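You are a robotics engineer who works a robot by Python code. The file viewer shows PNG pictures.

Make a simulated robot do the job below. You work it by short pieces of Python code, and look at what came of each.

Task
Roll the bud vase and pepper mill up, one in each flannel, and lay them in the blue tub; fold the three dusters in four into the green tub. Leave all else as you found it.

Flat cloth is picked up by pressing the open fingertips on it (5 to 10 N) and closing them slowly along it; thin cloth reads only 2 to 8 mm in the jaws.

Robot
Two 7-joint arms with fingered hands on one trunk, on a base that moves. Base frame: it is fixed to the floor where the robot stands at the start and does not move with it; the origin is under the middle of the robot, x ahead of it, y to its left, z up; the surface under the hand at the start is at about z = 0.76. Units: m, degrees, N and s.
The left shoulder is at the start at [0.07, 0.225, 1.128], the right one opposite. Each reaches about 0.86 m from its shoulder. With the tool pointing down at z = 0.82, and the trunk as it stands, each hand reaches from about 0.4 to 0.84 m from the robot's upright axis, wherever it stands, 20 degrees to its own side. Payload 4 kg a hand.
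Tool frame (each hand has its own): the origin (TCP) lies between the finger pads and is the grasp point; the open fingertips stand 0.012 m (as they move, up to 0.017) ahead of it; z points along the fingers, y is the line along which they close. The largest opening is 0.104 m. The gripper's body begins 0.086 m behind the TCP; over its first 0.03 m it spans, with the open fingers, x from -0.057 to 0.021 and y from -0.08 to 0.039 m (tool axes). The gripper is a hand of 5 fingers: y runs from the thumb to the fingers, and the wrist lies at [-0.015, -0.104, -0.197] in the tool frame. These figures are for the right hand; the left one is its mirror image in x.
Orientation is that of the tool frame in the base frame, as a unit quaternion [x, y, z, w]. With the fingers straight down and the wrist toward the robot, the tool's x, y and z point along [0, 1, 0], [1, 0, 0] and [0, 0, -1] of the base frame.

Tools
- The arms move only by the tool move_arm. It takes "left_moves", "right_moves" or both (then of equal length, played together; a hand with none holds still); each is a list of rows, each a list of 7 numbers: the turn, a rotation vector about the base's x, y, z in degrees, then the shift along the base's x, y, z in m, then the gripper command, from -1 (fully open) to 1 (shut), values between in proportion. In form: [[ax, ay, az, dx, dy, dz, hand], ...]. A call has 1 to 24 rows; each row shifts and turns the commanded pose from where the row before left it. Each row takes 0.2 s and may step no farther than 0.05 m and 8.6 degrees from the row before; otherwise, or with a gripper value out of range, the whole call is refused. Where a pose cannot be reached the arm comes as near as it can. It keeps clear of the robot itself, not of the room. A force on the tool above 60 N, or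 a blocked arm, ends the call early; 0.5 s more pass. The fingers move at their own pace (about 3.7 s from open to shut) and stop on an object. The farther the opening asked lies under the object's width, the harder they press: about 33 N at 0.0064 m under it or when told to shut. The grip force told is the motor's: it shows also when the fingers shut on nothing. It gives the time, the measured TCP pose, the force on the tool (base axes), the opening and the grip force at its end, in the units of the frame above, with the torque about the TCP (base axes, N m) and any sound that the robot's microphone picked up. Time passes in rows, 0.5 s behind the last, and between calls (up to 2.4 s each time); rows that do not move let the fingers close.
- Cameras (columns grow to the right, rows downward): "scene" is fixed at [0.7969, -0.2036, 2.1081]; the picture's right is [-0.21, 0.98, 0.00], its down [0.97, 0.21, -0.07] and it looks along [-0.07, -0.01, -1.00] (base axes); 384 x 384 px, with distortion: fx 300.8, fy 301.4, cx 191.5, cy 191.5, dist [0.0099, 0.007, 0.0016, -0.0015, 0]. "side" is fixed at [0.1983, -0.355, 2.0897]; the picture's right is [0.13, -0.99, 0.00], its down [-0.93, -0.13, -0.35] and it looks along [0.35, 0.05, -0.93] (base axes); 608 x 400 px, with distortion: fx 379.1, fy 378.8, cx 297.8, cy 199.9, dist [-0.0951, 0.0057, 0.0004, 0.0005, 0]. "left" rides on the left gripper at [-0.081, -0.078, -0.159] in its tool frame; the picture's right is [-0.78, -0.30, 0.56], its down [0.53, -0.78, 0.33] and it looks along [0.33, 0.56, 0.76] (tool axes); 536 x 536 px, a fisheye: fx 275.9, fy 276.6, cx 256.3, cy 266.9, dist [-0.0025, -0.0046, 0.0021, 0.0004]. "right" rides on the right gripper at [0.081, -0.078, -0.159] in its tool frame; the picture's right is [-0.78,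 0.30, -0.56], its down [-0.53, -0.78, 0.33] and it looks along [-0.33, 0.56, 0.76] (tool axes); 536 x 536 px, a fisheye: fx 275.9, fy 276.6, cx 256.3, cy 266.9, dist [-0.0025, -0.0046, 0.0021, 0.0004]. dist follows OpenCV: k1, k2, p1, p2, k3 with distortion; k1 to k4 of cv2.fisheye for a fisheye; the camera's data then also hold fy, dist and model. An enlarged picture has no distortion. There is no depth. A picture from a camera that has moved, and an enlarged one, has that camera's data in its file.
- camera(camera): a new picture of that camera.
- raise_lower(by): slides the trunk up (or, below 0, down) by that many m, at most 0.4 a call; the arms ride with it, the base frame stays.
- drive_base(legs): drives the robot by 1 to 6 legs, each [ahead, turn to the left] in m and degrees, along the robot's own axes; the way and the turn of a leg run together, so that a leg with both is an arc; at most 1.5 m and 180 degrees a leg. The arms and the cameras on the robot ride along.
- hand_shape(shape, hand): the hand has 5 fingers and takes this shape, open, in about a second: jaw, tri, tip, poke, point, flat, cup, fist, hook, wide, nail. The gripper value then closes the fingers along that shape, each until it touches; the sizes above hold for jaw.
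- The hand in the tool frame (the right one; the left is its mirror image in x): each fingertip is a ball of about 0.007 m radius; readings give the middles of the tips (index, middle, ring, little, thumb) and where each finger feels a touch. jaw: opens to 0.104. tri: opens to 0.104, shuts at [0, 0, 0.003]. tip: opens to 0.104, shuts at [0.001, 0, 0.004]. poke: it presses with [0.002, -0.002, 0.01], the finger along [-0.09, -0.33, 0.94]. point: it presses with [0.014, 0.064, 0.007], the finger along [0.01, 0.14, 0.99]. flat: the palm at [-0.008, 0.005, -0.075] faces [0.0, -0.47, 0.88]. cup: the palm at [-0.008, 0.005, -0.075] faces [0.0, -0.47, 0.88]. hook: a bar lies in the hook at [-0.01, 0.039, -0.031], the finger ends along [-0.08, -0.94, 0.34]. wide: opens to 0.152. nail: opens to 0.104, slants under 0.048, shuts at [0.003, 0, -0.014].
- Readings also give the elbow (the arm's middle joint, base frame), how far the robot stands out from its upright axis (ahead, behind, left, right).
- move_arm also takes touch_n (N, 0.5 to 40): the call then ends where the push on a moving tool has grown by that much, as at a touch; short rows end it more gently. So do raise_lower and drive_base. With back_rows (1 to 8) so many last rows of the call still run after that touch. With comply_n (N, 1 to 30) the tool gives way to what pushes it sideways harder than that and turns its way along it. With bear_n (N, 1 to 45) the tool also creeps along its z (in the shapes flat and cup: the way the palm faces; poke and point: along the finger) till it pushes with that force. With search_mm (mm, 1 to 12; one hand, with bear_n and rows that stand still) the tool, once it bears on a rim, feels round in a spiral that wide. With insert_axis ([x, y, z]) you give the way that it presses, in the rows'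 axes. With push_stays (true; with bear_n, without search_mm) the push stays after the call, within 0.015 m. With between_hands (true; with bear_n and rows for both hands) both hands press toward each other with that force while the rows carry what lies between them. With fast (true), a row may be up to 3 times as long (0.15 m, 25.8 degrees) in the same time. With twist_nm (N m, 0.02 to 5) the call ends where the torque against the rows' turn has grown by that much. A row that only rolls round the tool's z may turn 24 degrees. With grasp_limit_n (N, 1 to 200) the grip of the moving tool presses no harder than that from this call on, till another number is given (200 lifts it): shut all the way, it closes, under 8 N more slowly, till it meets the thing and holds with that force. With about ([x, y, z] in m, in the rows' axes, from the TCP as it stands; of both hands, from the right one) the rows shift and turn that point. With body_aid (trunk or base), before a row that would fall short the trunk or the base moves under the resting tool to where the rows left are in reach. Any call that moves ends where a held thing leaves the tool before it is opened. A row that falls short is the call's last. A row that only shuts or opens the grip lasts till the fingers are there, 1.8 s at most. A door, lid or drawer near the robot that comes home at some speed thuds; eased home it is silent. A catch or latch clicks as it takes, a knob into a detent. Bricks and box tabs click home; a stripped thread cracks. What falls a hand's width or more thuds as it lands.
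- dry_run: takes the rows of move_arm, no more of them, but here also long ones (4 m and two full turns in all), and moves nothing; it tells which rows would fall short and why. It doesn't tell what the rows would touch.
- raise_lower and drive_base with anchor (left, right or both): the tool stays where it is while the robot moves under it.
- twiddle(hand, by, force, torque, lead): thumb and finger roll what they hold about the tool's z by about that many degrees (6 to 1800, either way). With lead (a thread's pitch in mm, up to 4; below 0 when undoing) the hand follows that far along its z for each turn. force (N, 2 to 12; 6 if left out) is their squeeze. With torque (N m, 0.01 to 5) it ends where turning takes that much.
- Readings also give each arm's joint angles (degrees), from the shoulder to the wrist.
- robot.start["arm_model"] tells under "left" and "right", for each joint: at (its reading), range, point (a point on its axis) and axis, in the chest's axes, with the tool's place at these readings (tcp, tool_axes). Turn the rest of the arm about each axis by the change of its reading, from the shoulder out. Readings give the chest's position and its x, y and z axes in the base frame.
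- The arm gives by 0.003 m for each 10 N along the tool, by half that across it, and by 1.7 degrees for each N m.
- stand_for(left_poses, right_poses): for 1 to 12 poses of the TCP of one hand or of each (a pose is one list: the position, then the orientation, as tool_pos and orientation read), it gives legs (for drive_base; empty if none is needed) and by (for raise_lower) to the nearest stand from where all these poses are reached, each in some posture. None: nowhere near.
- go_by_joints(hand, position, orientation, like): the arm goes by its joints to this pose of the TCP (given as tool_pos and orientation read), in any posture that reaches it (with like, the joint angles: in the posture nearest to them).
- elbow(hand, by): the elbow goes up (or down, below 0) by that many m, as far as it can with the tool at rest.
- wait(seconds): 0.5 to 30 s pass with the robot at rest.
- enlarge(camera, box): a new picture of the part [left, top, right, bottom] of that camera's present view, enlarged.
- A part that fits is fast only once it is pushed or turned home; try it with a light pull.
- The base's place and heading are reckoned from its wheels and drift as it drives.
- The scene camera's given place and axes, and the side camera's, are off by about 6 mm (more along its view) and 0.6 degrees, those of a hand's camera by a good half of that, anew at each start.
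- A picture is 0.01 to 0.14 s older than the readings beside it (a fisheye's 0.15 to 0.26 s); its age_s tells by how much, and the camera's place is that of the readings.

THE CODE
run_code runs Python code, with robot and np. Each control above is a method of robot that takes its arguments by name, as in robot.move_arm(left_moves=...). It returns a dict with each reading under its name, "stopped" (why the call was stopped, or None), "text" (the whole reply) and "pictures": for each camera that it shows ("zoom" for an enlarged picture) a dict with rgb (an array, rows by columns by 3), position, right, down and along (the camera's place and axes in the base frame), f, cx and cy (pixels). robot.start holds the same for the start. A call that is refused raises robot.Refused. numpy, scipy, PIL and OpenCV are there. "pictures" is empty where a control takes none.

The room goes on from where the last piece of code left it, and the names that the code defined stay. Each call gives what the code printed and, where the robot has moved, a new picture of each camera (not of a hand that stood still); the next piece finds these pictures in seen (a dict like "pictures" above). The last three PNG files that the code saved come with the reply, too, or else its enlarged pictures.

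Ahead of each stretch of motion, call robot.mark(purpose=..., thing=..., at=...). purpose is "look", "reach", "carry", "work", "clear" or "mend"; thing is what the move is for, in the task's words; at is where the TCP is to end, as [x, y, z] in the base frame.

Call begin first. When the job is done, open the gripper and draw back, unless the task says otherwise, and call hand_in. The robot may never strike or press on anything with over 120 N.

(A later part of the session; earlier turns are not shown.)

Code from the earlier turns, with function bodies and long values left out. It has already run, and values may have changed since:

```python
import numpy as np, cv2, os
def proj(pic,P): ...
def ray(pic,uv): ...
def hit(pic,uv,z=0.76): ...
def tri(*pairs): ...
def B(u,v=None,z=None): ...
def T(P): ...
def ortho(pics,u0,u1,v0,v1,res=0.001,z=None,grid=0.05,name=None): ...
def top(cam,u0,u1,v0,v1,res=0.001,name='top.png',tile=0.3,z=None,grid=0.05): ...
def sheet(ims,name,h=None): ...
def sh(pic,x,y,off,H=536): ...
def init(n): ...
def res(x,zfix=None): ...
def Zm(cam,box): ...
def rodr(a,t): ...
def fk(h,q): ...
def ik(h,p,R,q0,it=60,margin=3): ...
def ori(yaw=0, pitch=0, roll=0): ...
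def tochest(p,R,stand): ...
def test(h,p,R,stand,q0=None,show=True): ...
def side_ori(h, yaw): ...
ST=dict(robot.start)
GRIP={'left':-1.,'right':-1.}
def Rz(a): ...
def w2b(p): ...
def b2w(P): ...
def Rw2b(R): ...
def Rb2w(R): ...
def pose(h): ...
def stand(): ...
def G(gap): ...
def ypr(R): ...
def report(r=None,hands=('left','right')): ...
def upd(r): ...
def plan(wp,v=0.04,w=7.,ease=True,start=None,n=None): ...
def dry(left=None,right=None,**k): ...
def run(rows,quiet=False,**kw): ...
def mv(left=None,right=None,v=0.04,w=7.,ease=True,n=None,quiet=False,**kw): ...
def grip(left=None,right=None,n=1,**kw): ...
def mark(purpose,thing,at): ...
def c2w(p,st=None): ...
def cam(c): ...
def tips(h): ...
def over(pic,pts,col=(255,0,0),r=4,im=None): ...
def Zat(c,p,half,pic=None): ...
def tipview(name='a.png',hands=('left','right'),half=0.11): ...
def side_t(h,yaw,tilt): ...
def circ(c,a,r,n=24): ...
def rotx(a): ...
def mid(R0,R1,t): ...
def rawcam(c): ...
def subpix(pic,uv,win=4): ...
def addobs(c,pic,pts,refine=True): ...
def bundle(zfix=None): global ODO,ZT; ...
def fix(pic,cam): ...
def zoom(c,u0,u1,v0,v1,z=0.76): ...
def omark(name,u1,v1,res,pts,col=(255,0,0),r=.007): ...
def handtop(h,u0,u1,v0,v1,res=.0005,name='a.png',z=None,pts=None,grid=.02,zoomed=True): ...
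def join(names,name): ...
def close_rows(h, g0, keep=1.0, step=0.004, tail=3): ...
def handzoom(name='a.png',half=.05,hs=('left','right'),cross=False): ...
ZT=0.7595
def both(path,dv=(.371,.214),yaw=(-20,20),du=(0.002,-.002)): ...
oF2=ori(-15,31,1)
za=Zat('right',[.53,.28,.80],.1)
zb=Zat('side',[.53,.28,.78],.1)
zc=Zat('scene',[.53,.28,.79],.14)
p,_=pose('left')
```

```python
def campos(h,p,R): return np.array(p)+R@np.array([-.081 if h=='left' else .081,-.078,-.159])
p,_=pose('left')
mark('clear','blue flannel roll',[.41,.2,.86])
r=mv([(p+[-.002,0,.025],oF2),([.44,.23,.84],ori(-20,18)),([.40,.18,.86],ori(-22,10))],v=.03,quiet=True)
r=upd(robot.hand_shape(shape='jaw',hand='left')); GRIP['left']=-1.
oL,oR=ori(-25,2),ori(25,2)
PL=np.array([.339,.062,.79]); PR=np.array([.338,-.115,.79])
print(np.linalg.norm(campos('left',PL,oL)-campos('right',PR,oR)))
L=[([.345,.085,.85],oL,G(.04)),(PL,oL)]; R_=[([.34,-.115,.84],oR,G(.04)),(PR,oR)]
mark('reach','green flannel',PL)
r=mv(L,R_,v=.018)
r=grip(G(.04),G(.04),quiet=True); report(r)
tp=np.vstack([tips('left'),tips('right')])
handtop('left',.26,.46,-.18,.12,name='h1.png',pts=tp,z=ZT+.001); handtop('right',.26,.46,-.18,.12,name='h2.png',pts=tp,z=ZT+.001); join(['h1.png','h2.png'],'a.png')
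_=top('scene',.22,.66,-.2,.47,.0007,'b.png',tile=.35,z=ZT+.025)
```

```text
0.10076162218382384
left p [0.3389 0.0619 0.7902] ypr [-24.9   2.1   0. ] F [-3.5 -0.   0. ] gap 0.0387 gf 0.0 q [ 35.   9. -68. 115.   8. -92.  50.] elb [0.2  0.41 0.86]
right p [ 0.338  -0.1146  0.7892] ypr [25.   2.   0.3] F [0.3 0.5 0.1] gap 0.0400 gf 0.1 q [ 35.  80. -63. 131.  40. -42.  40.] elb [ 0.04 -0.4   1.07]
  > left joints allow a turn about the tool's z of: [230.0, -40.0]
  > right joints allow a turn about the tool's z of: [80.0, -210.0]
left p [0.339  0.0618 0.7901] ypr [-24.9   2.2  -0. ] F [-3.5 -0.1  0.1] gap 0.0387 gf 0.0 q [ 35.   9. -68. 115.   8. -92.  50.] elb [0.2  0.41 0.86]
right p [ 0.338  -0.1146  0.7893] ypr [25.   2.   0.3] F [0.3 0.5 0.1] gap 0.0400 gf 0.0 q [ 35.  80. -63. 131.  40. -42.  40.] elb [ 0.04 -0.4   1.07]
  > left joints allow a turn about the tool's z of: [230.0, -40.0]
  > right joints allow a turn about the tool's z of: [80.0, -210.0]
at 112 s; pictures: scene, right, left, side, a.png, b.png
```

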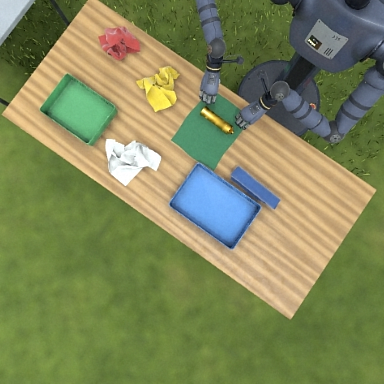

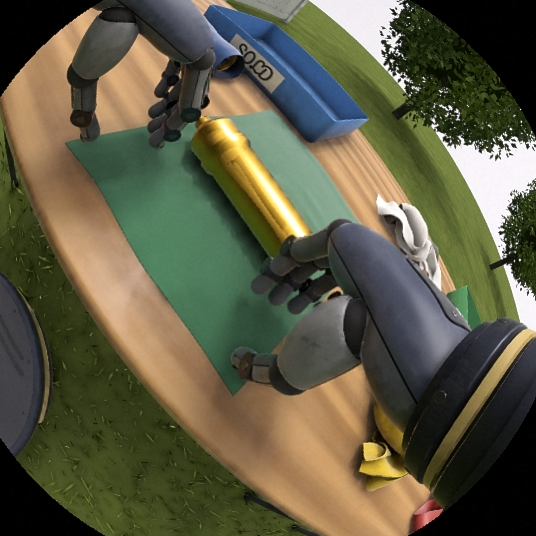

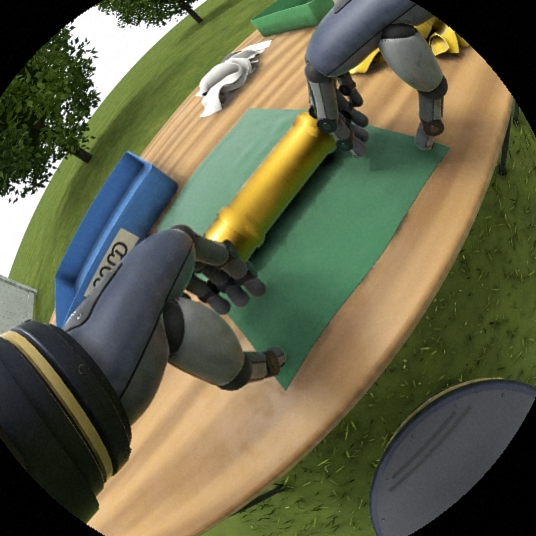

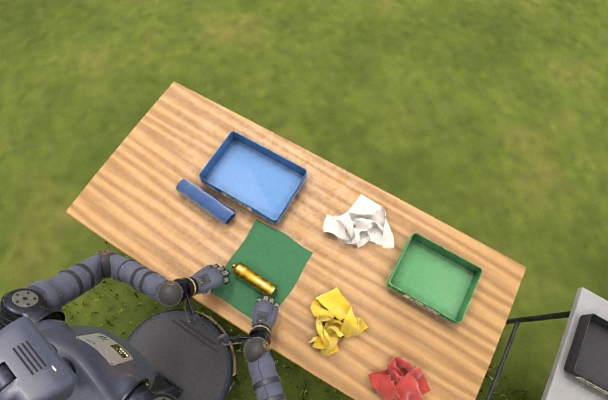

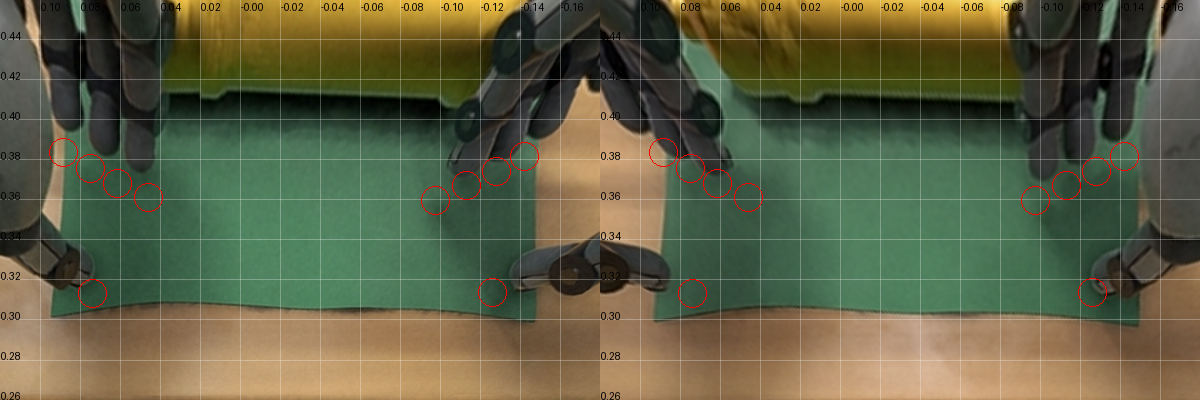

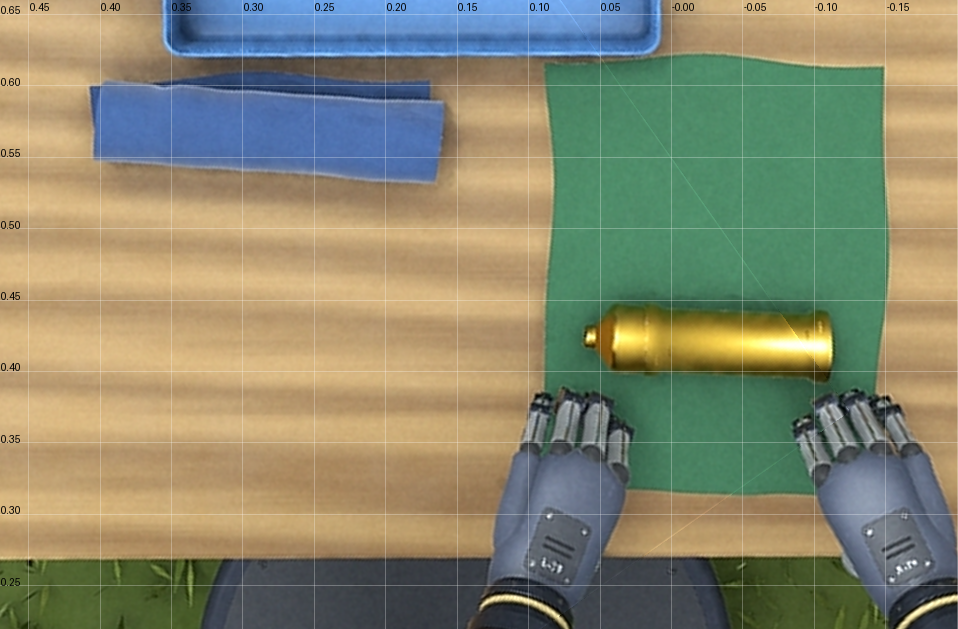

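```python
mark('reach','green flannel',[.343,.06,.773])
r=mv([([.343,.060,.7742],oL)],[([.339,-.114,.7742],oR)],v=.006,quiet=True)
r=run({h:np.array([[0,0,0,0,0,0,GRIP[h]]]*4,float) for h in('left','right')},bear_n=8)
rows={h:close_rows(h,.04,keep=0,step=.003) for h in('left','right')}
for h,sg in(('left',-1),('right',1)): rows[h][:13,3:6]+=B(0,sg*.004/13,0)
mark('work','green flannel',[.343,.056,.773])
r=run(rows,bear_n=7)
print(ST['left_fingertips'],ST['right_fingertips'])
handzoom(half=.05,cross=True)
```

```text
left p [0.3428 0.0597 0.7727] ypr [-25.2   1.7   0.1] F [-2.9  0.4  8.6] gap 0.0394 gf 0.0 q [ 34.   9. -68. 112.   7. -89.  50.] elb [0.19 0.41 0.86]
right p [ 0.3386 -0.1138  0.7733] ypr [25.1  2.  -0.3] F [-0.2 -0.1  9.9] gap 0.0405 gf 0.1 q [ 33.  78. -64. 129.  37. -41.  41.] elb [ 0.05 -0.39  1.06]
  > left joints allow a turn about the tool's z of: [230.0, -40.0]
  > right joints allow a turn about the tool's z of: [80.0, -210.0]
left p [0.3433 0.0563 0.7715] ypr [-25.2   2.3   0.1] F [-0.6  0.3  7.5] gap 0.0037 gf 17.9 q [ 34.   9. -69. 112.   6. -88.  50.] elb [0.19 0.4  0.86]
right p [ 0.339  -0.1104  0.7708] ypr [25.   2.5 -0.3] F [-0.1 -1.3  7.1] gap 0.0081 gf 17.7 q [ 32.  77. -63. 129.  35. -41.  42.] elb [ 0.05 -0.39  1.06]
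  > left joints allow a turn about the tool's z of: [230.0, -40.0]
  > right joints allow a turn about the tool's z of: [80.0, -210.0]
[[-0.0057, 0.0099, 0.0044], [0.0112, 0.0082, 0.003], [0.0272, 0.0036, 0.0001], [0.0429, 0.0062, -0.012], [0.0, -0.0015, 0.0006]] [[0.0063, 0.01, 0.0029], [-0.0108, 0.0091, 0.0023], [-0.0279, 0.0059, -0.0004], [-0.0421, 0.0087, -0.0121], [0.0008, -0.0023, -0.0001]]
at 121 s; pictures: scene, right, left, side, a.png
```

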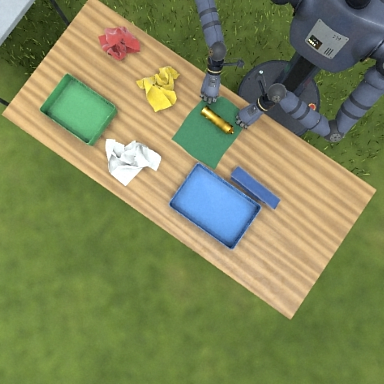

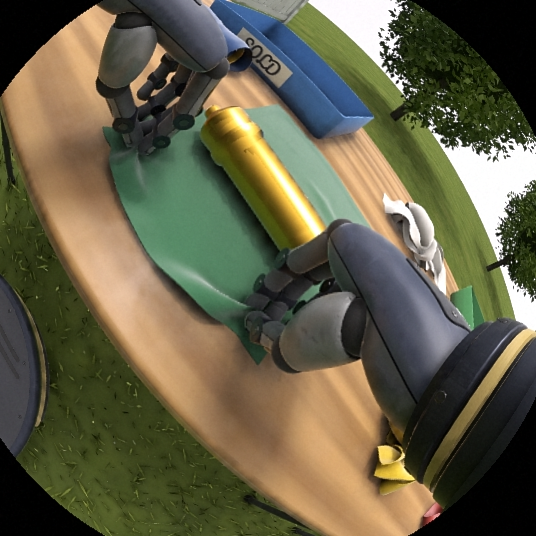

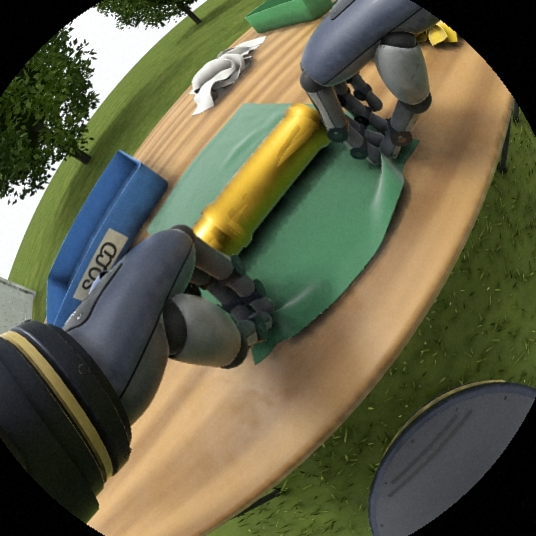

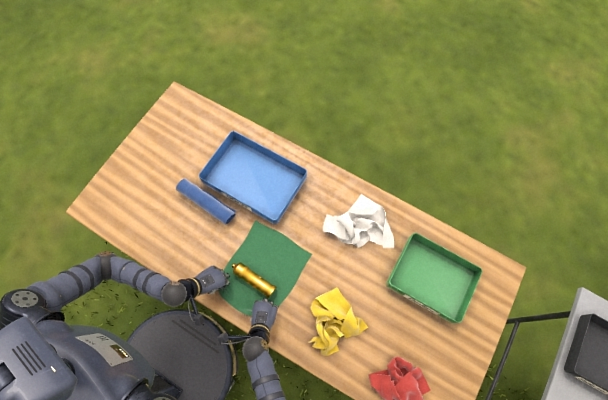

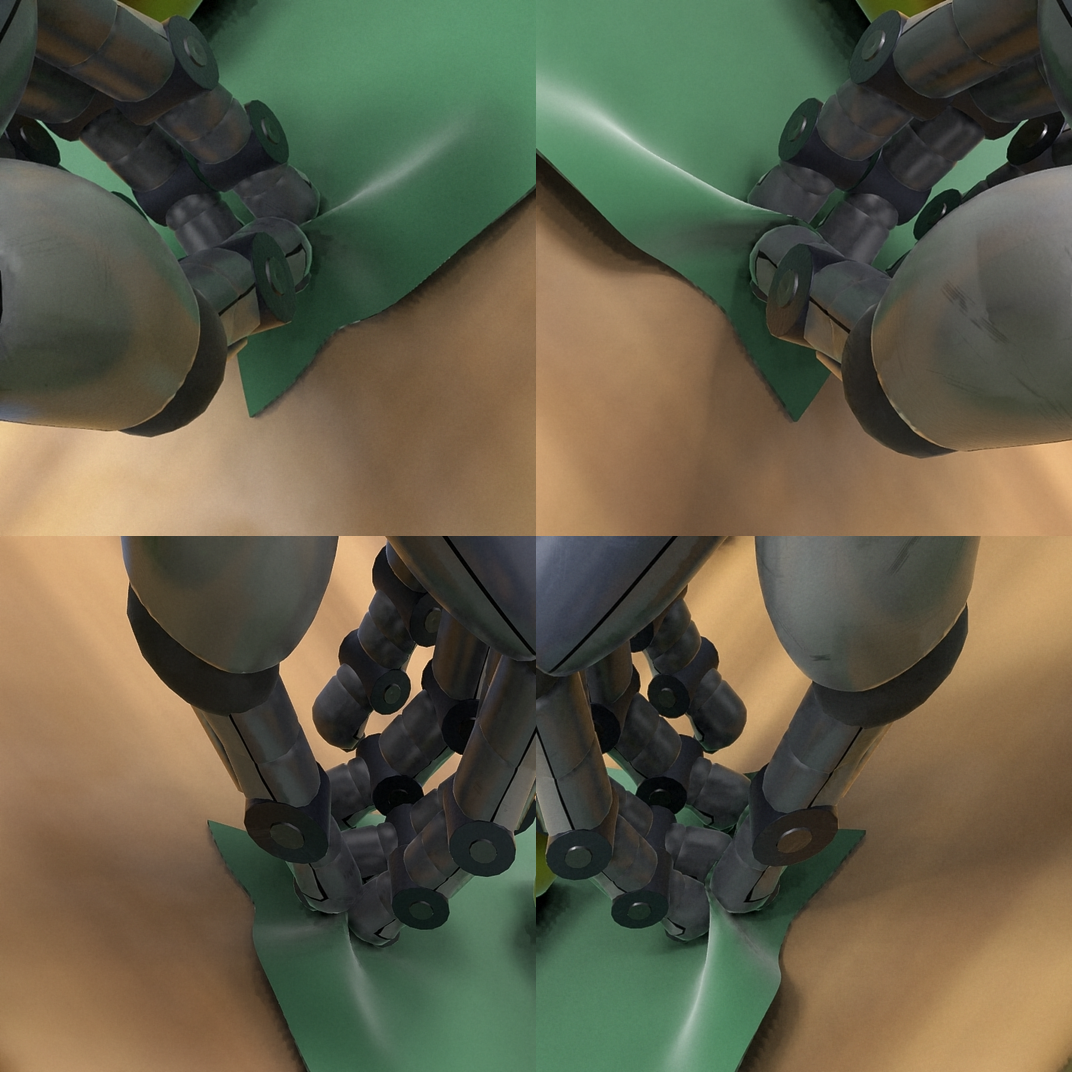

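```python
mark('work','green flannel',[.49,.056,.80])
kw=dict(dv=(.0565,-.1105),yaw=(-25,25),du=(.002,-.002))
L,R_=both([(.342,.781,2),(.347,.792,2)],**kw)
r=mv(L,R_,v=.004,quiet=True)
if not r['stopped']:
    L,R_=both([(.36,.812,2),(.392,.831,0),(.44,.833,-4),(.473,.822,-7),(.49,.80,-8)],**kw)
    print(np.linalg.norm(campos('left',*L[-1])-campos('right',*R_[-1])))
    r=mv(L,R_,v=.01)
handzoom(half=.11,cross=False)
_=top('scene',.28,.66,-.22,.17,.0006,'b.png',tile=.45,z=ZT+.025)
```

```text
0.06688086314334067
left p [0.4909 0.0563 0.7994] ypr [-24.7  -7.9   0.4] F [-1.1  0.5  0.8] gap 0.0018 gf 18.4 q [ 51.  -1. -56.  79.  25. -84.  33.] elb [0.26 0.35 0.93]
right p [ 0.4875 -0.1109  0.8005] ypr [25.2 -7.6 -0.2] F [ 1.4 -0.7  1.7] gap 0.0046 gf 18.0 q [ 53.  53. -60.  98.  62. -63.  14.] elb [ 0.17 -0.33  1.01]
  > left joints allow a turn about the tool's z of: [90.0, -50.0]
  > right joints allow a turn about the tool's z of: [170.0, -160.0]
at 128 s; pictures: scene, right, left, side, a.png, b.png
```

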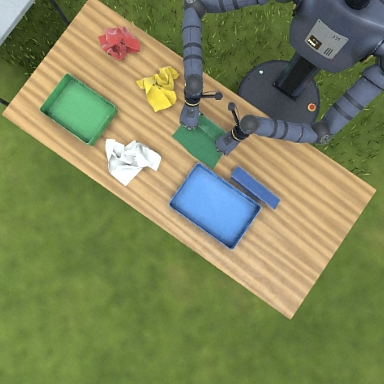

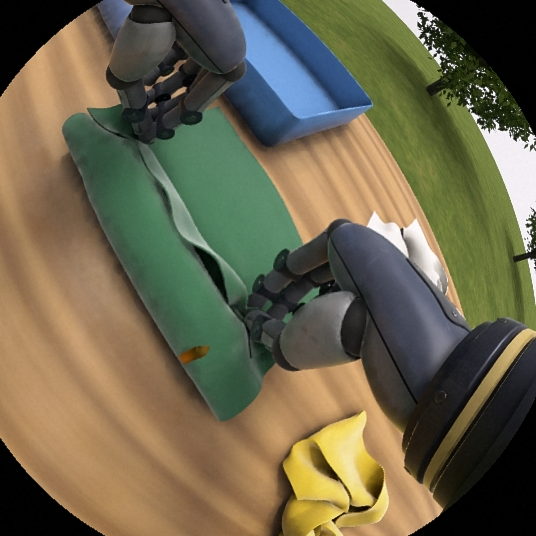

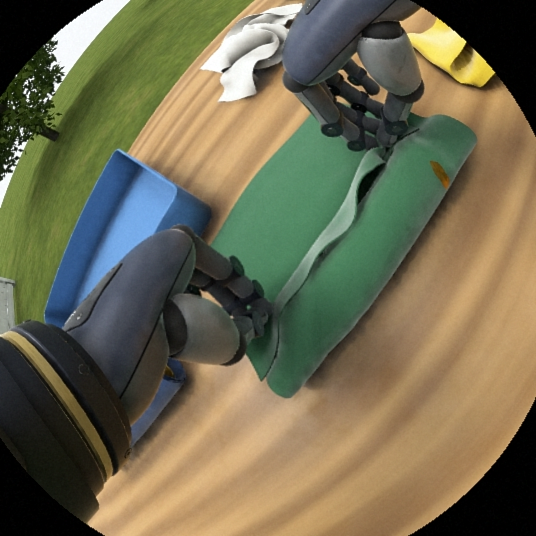

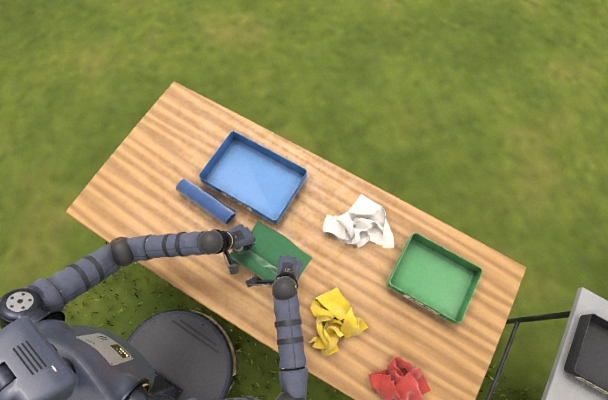

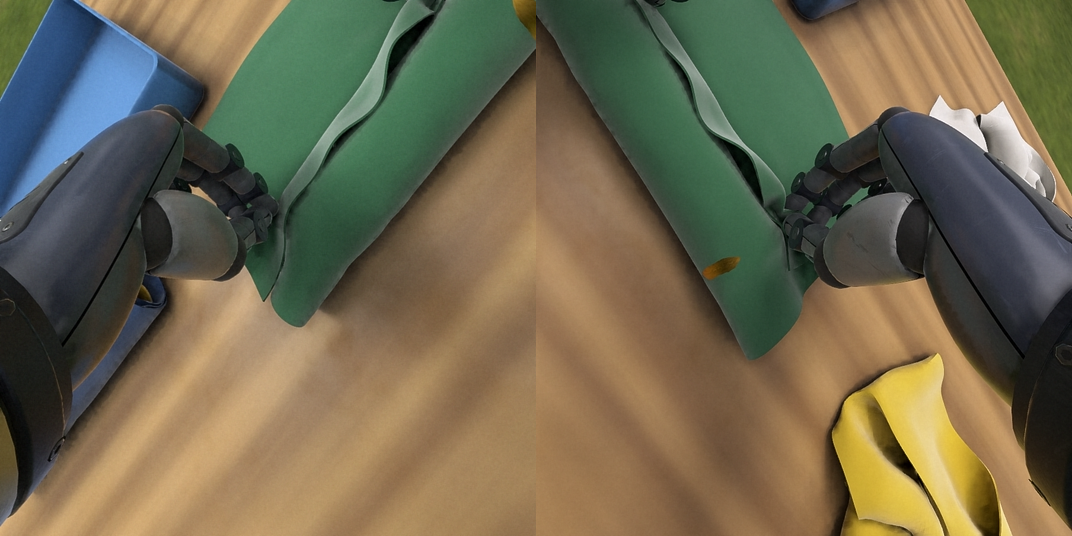

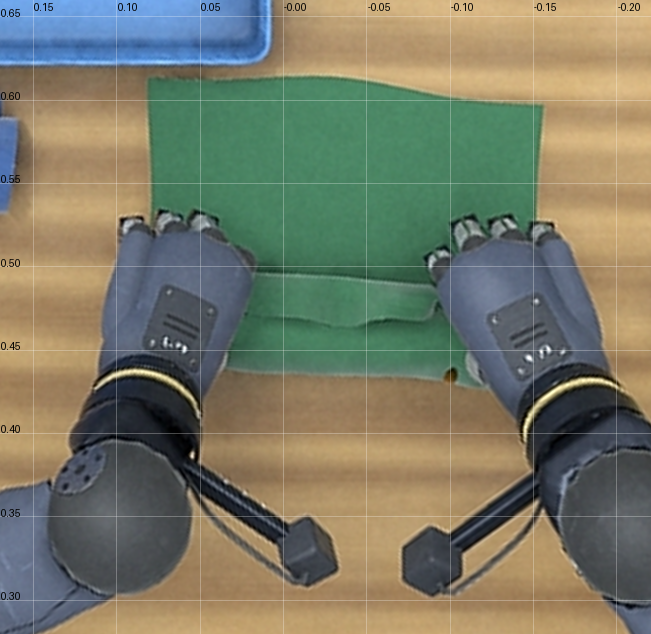

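```python
mark('clear','green flannel',[.42,-.06,.86])
pL,oL=pose('left'); pR,oR=pose('right')
r=mv([(pL+[.011,.001,0],None,G(.024))],[(pR+[.011,-.001,0],None,G(.024))],n=6,ease=False,quiet=True)
L=[(pL+[.022,.006,.025],),(pL+[.015,.04,.06],ori(-20,3),G(.07)),([.53,.26,.88],ori(-3,22))]
R_=[(pR+[.022,-.006,.025],),(pR+[.0,-.0,.055],ori(20,8)),([.40,-.05,.85],ori(15,28))]
r=mv(L,R_,v=.03)
r=upd(robot.hand_shape(shape='flat',hand='right')); print(ST['right_fingertips']); GRIP['right']=-1.
_=top('scene',.28,.66,-.22,.17,.0006,'b.png',tile=.45,z=ZT+.025)
za=Zat('left',[.48,-.03,.78],.1); zb=Zat('side',[.48,-.03,.78],.1); zc=Zat('right',[.48,-.03,.78],.1)
sheet([za['rgb'],zb['rgb'],zc['rgb']],'a.png',536)
```

```text
left p [0.5299 0.2594 0.8805] ypr [-3.1 21.9 -0.1] F [-2.6  1.3 -0.8] gap 0.0686 gf 0.1 q [ 38.  29. -46. 114.   5. -77.  50.] elb [0.2  0.52 0.91]
right p [ 0.4007 -0.0502  0.8505] ypr [14.7 28.3  0.2] F [0.4 0.3 0.3] gap 0.0246 gf 0.0 q [ 19.  66. -48. 136.  -3. -49.  68.] elb [ 0.05 -0.37  0.99]
  > left joints allow a turn about the tool's z of: [230.0, -80.0]
  > right joints allow a turn about the tool's z of: [100.0, -40.0]
[[0.0121, 0.0932, -0.0221], [-0.0108, 0.1041, -0.0178], [-0.0322, 0.0954, -0.0221], [-0.0544, 0.07, -0.0298], [0.0452, 0.0544, -0.0471]]
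at 134 s; pictures: scene, right, left, side, b.png, a.png
```

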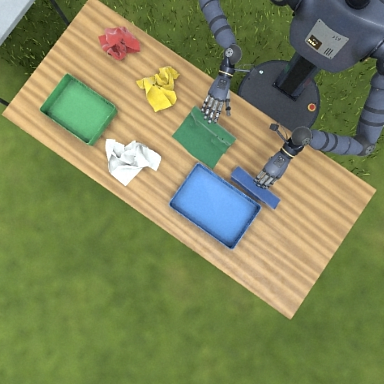

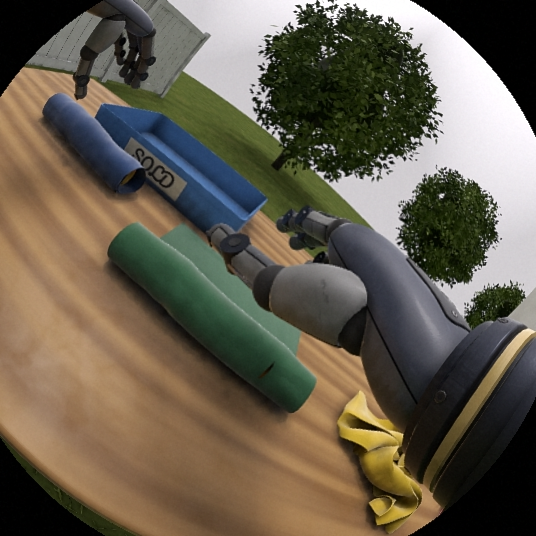

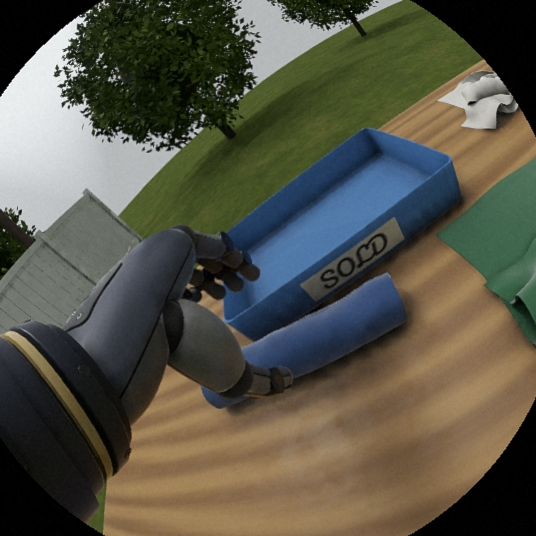

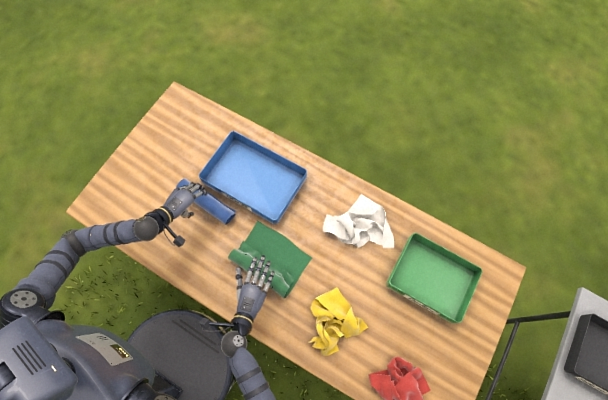

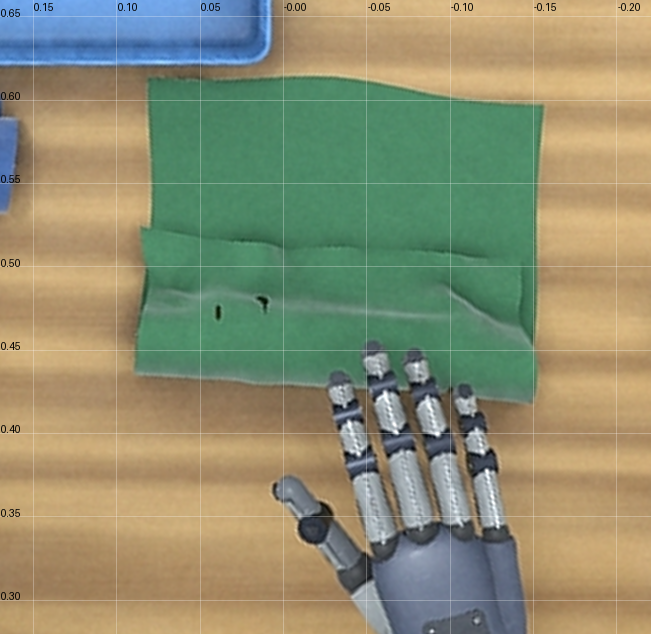

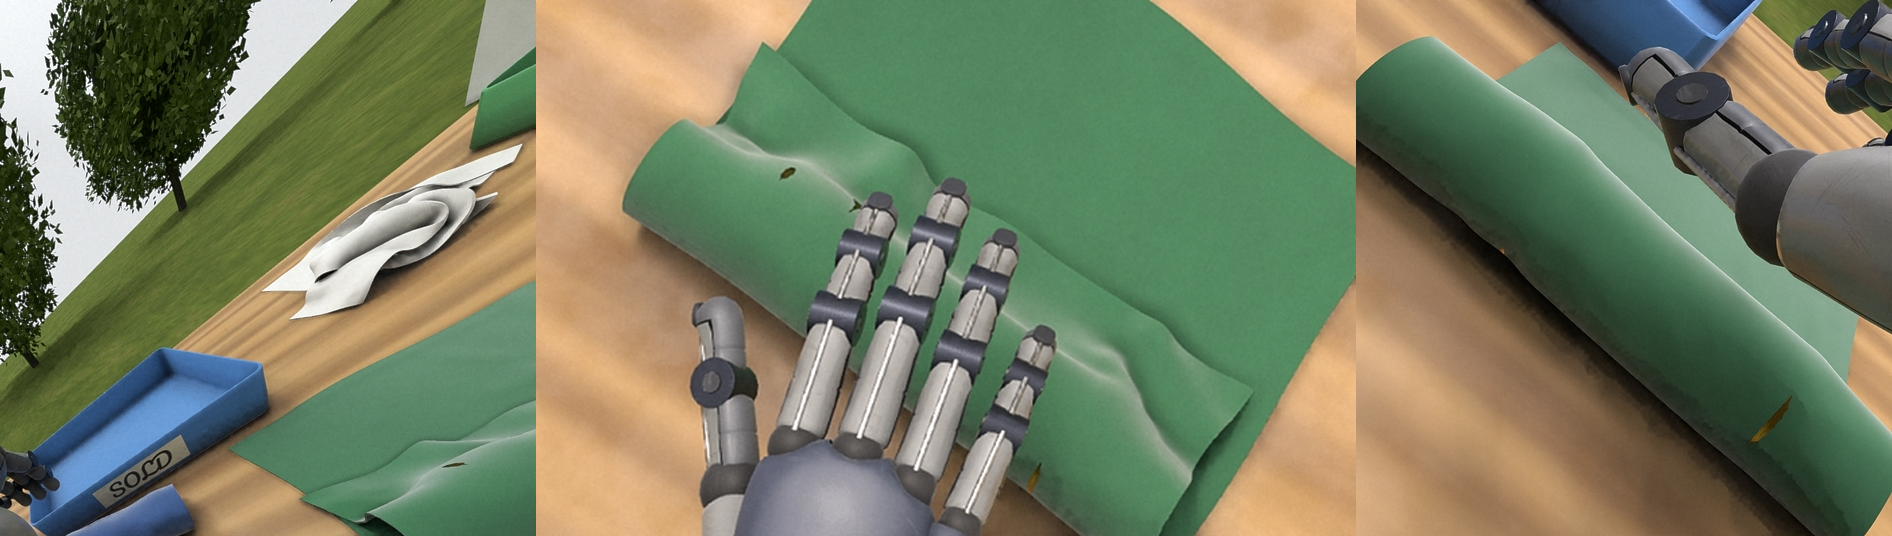

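```python
oG=ori(11,31,-1); d=np.array([np.cos(np.radians(4)),-np.sin(np.radians(4)),0])
off=np.array(ST['right_fingertips'])@oG.T; print(off)
p0=np.array([.447,-.022,0])-off[1]; p0[2]=.741
R_=[(p0+[0,0,.035],oG),(p0+[0,0,.012],oG)]
r=dry(right=R_+[(p0,),(p0+d*.135,)])
if 'every row is in reach' in r['text']:
    mark('reach','green flannel roll',p0)
    r=mv(right=R_,v=.025,quiet=True)
    mark('work','green flannel roll',p0+d*.135)
    r=mv(right=[(p0,oG),(p0+d*.02,oG),(p0+d*.135+[0,0,.002],oG)],v=.007,touch_n=20)
    print(tips('right'))
    _=top('scene',.38,.66,-.22,.17,.0006,'b.png',tile=.45,z=ZT+.025)
```

```text
[[ 0.065   0.0253  0.0668]
 [ 0.0805  0.005   0.069 ]
 [ 0.0749 -0.0178  0.0686]
 [ 0.0536 -0.0445  0.0624]
 [ 0.0136  0.0495  0.0677]]
8 rows: every row is in reach
right fingertips at the last pose, as now bent (base frame): [[0.522, -0.229, 0.808], [0.527, -0.254, 0.81], [0.513, -0.273, 0.809], [0.484, -0.289, 0.803], [0.482, -0.187, 0.808]]
right p [ 0.5019 -0.0371  0.7468] ypr [10.7 31.7 -0.2] F [ 0.4 -1.6  7.3] gap 0.0000 gf 0.2 q [ 23.  46. -54. 106. -19. -38.  73.] elb [ 0.1  -0.3   0.91]
  > right_touch: [-, -, -, -, [0.04, 0.0492, -0.0437]]
  > right joints allow a turn about the tool's z of: [140.0, -310.0]
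[[ 0.5678 -0.0124  0.8179]
 [ 0.5827 -0.0325  0.8185]
 [ 0.5767 -0.0555  0.8179]
 [ 0.5567 -0.0832  0.8181]
 [ 0.5182  0.0063  0.8163]]
at 142 s; pictures: scene, right, side, b.png
```

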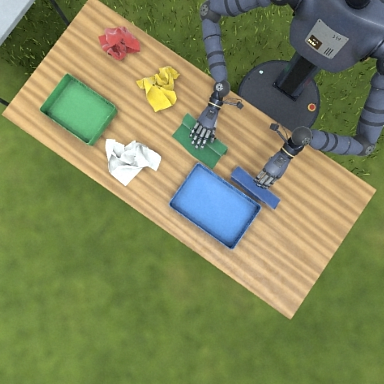

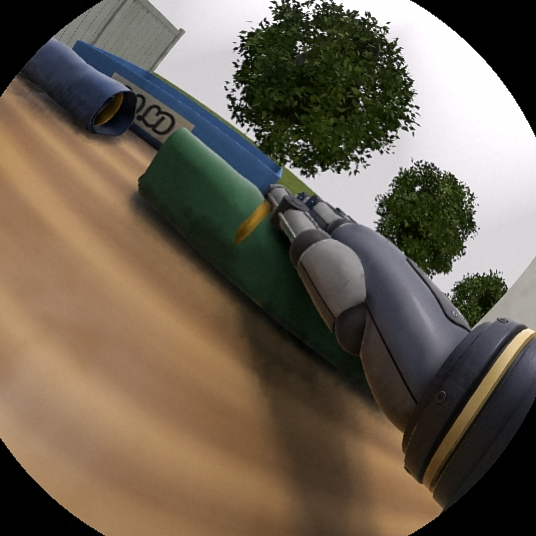

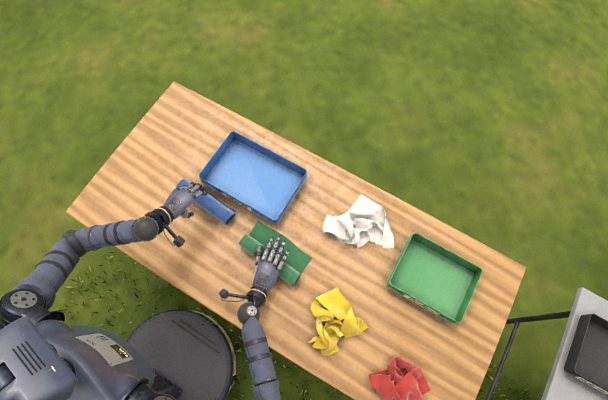

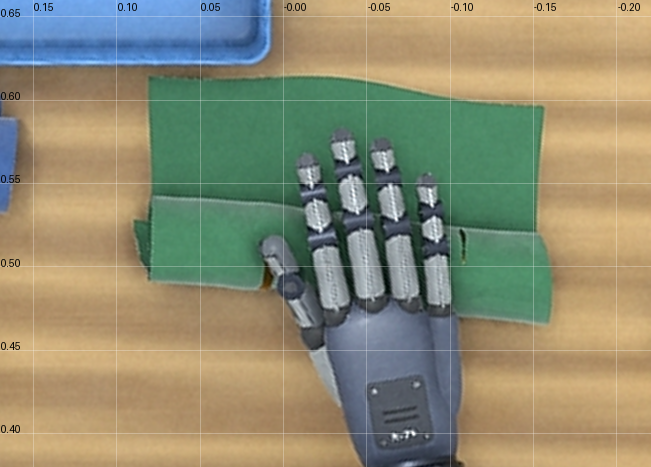

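```python
p,_=pose('right'); oG2=ori(9,30,2.5)
mark('work','green flannel roll',p+[-.08,0,.015])
r=mv(right=[(p+[-.003,0,.02],oG),(p+[-.055,0,.028],oG2),(p+[-.08,.003,.018],oG2)],v=.02)
_=top('scene',.38,.66,-.22,.17,.0006,'b.png',tile=.45,z=ZT+.025); omark('b.png',.66,.17,.0006,tips('right')); print(tips('right'))
```

```text
right p [ 0.421  -0.0344  0.7609] ypr [ 9.4 29.4  1.5] F [ 0.6  1.4 -0.2] gap 0.0000 gf 0.2 q [ 14.  53. -53. 122. -21. -47.  76.] elb [ 0.06 -0.33  0.93]
  > right joints allow a turn about the tool's z of: [120.0, -310.0]
[[ 0.4903 -0.0115  0.8294]
 [ 0.505  -0.0318  0.829 ]
 [ 0.4987 -0.0547  0.8283]
 [ 0.4785 -0.0823  0.8289]
 [ 0.4402  0.0089  0.8311]]
at 144 s; pictures: scene, right, side, b.png
```

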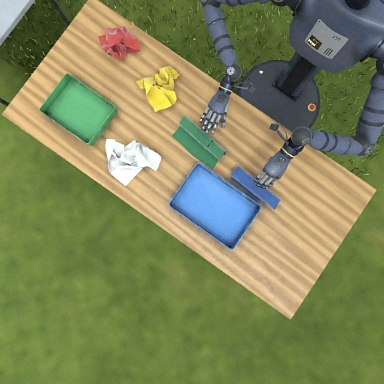

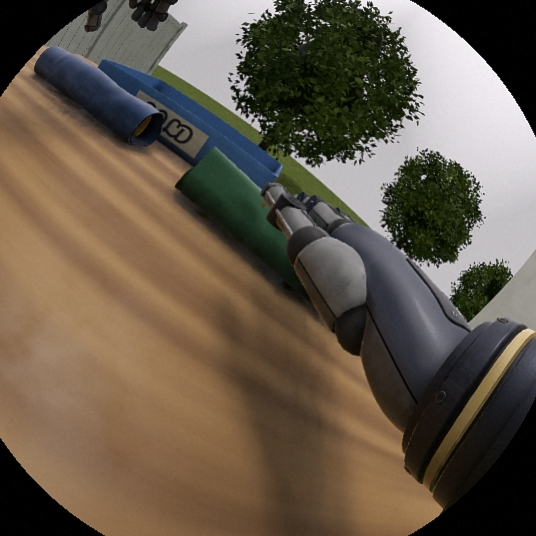

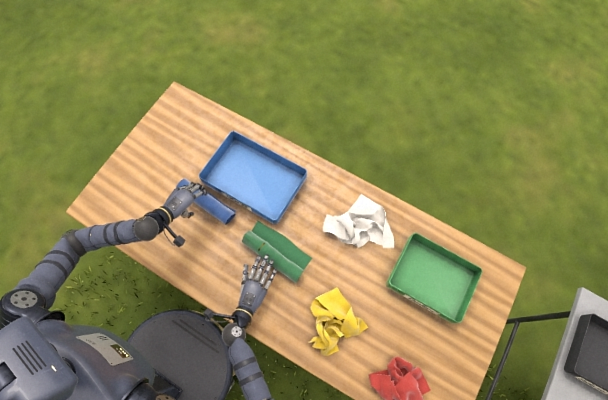

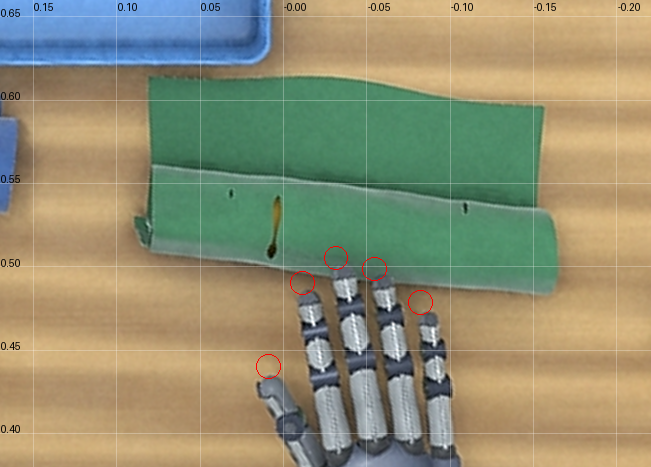

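```python
p,_=pose('right'); d=np.array([np.cos(np.radians(6)),-np.sin(np.radians(6)),0])
p0=np.array([p[0]+.009,p[1],.7435])
mark('work','green flannel roll',p0+d*.11)
r=mv(right=[(p0+[0,0,.004],oG2),(p0+d*.006,oG2),(p0+d*.03,oG2),(p0+d*.112+[0,0,.002],oG2)],v=.007,touch_n=20)
print(tips('right'))
_=top('scene',.42,.70,-.22,.17,.0006,'b.png',tile=.45,z=ZT+.025)
```

```text
right p [ 0.5418 -0.0459  0.7461] ypr [ 8.8 30.3  2.6] F [-1.2  2.  -0.5] gap 0.0000 gf 0.1 q [ 29.  44. -56.  98. -12. -34.  72.] elb [ 0.12 -0.3   0.92]
  > right joints allow a turn about the tool's z of: [200.0, -310.0]
[[ 0.6102 -0.0244  0.8159]
 [ 0.624  -0.0458  0.8165]
 [ 0.6189 -0.068   0.8153]
 [ 0.5976 -0.0945  0.8125]
 [ 0.5601 -0.004   0.8173]]
at 150 s; pictures: scene, right, side, b.png
```

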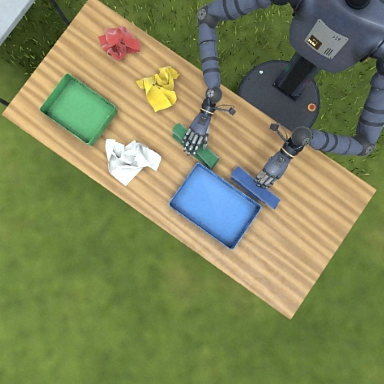

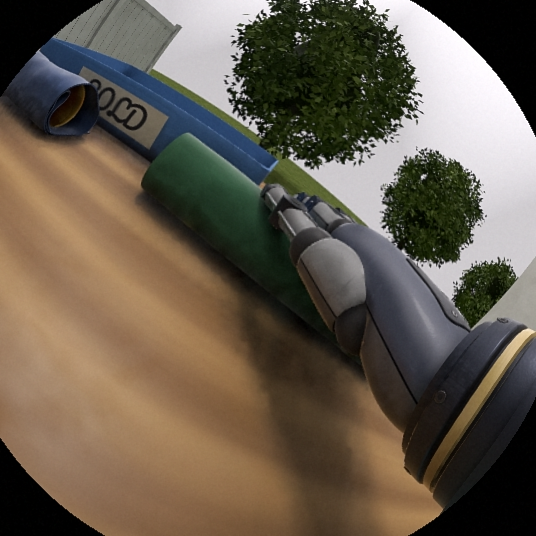

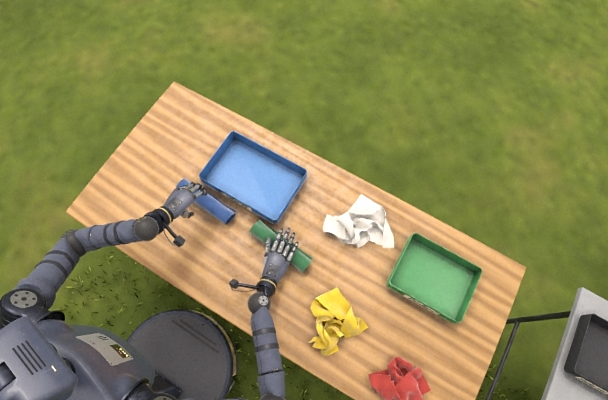

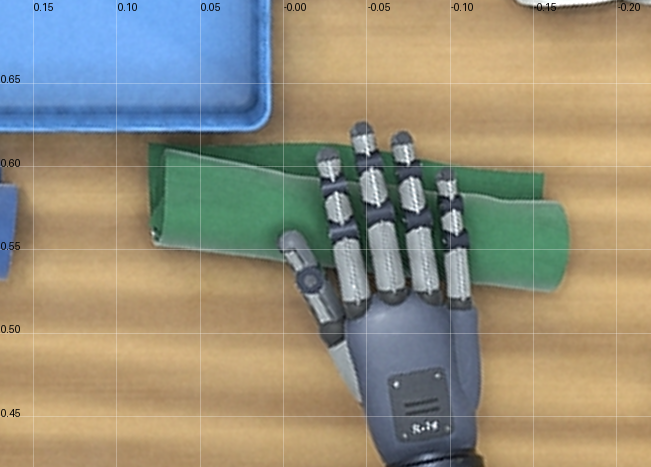

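```python
p,_=pose('right')
mark('work','green flannel roll',p+d*.028)
r=mv(right=[(p+d*.028,oG2)],v=.007,quiet=True)
p,_=pose('right')
mark('clear','green flannel roll',[.56,-.04,.87])
r=mv(right=[(p+[0,0,.025],oG2),([.55,-.042,.87],ori(-6,22))],v=.03,quiet=True)
r=upd(robot.hand_shape(shape='jaw',hand='right')); GRIP['right']=-1.; report(r)
_=top('side',.45,.92,-.22,.47,.0007,'b.png',tile=.35,z=ZT+.027)
_=top('scene',.45,.92,-.22,.47,.0007,'a.png',tile=.35,z=ZT+.027)
```

```text
left p [0.5297 0.2595 0.88  ] ypr [-3.1 21.9 -0.1] F [-3.1 -0.6 -1.2] gap 0.0686 gf 0.0 q [ 38.  29. -46. 114.   5. -77.  50.] elb [0.2  0.52 0.9 ]
right p [ 0.5502 -0.042   0.8694] ypr [-6.  21.9  0. ] F [ 0.5 -0.2 -1.1] gap 0.0999 gf 0.1 q [ 47.  41. -57. 110.   9. -73.  64.] elb [ 0.19 -0.28  0.96]
at 154 s; pictures: scene, right, side, b.png, a.png
```

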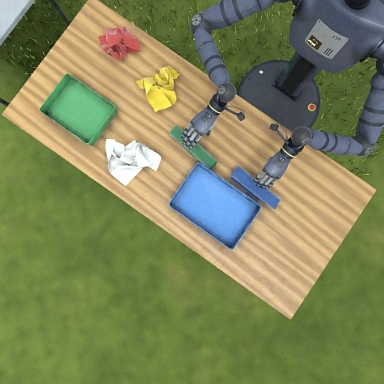

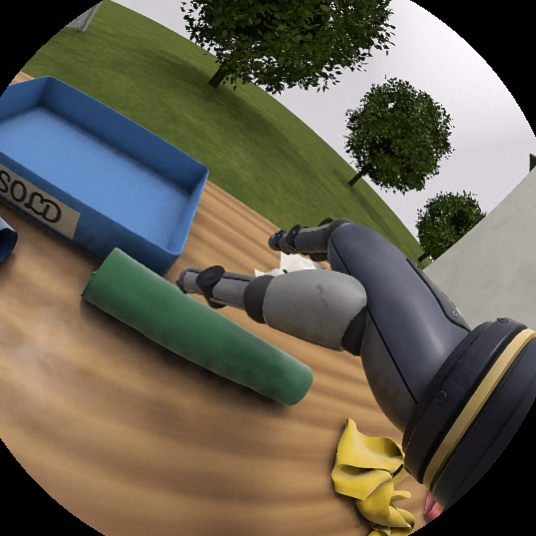

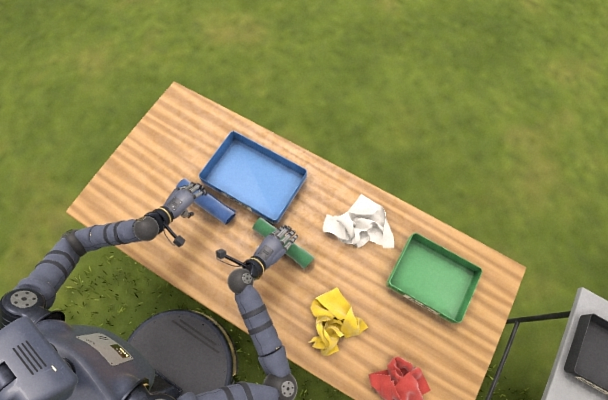

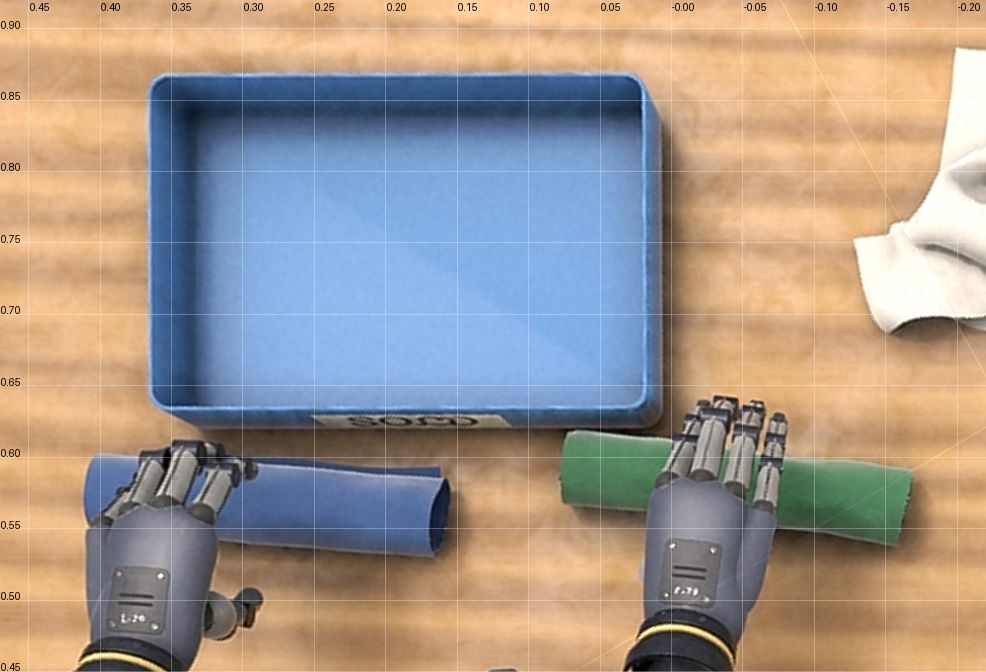

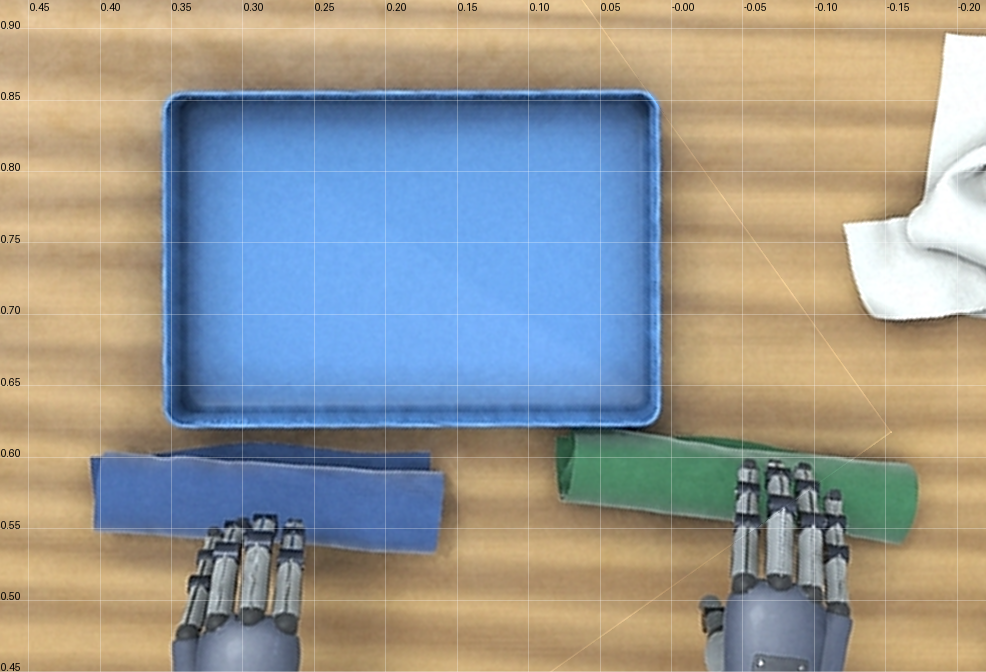

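```python
oL=ori(-3.5,14); oR=ori(-7,14)
gL=np.array([.567,.275,.7845]); gR=np.array([.581,-.037,.7855])
mark('reach','both rolls',gL)
L=[(gL+[-.004,0,.05],oL,G(.064))]; R_=[(gR+[-.002,0,.05],oR,G(.066))]
r=mv(L,R_,v=.012,quiet=True)
r=mv([(gL,oL)],[(gR,oR)],v=.012)
print(tips('left'),tips('right'))
handzoom(half=.08)
```

```text
left p [0.5671 0.2746 0.7841] ypr [-3.5 13.8 -0.1] F [-3.3 -0.7 -1.5] gap 0.0629 gf 0.1 q [ 37.  26. -46.  95.  10. -65.  46.] elb [0.2  0.51 0.89]
right p [ 0.5807 -0.0371  0.785 ] ypr [-7.1 14.1  0. ] F [ 0.5 -0.2 -0.6] gap 0.0660 gf 0.1 q [ 46.  34. -59.  93.  12. -65.  62.] elb [ 0.21 -0.25  0.94]
  > left joints allow a turn about the tool's z of: [170.0, -160.0]
  > right joints allow a turn about the tool's z of: [140.0, -150.0]
[[0.6054 0.2663 0.79  ]
 [0.6066 0.282  0.7892]
 [0.6079 0.3    0.7927]
 [0.6081 0.3152 0.8061]
 [0.5298 0.2771 0.7714]] [[ 0.6214 -0.0355  0.7898]
 [ 0.6189 -0.0526  0.7911]
 [ 0.6169 -0.0699  0.795 ]
 [ 0.6142 -0.0836  0.8069]
 [ 0.5423 -0.0321  0.7722]]
at 158 s; pictures: scene, right, left, side, a.png
```

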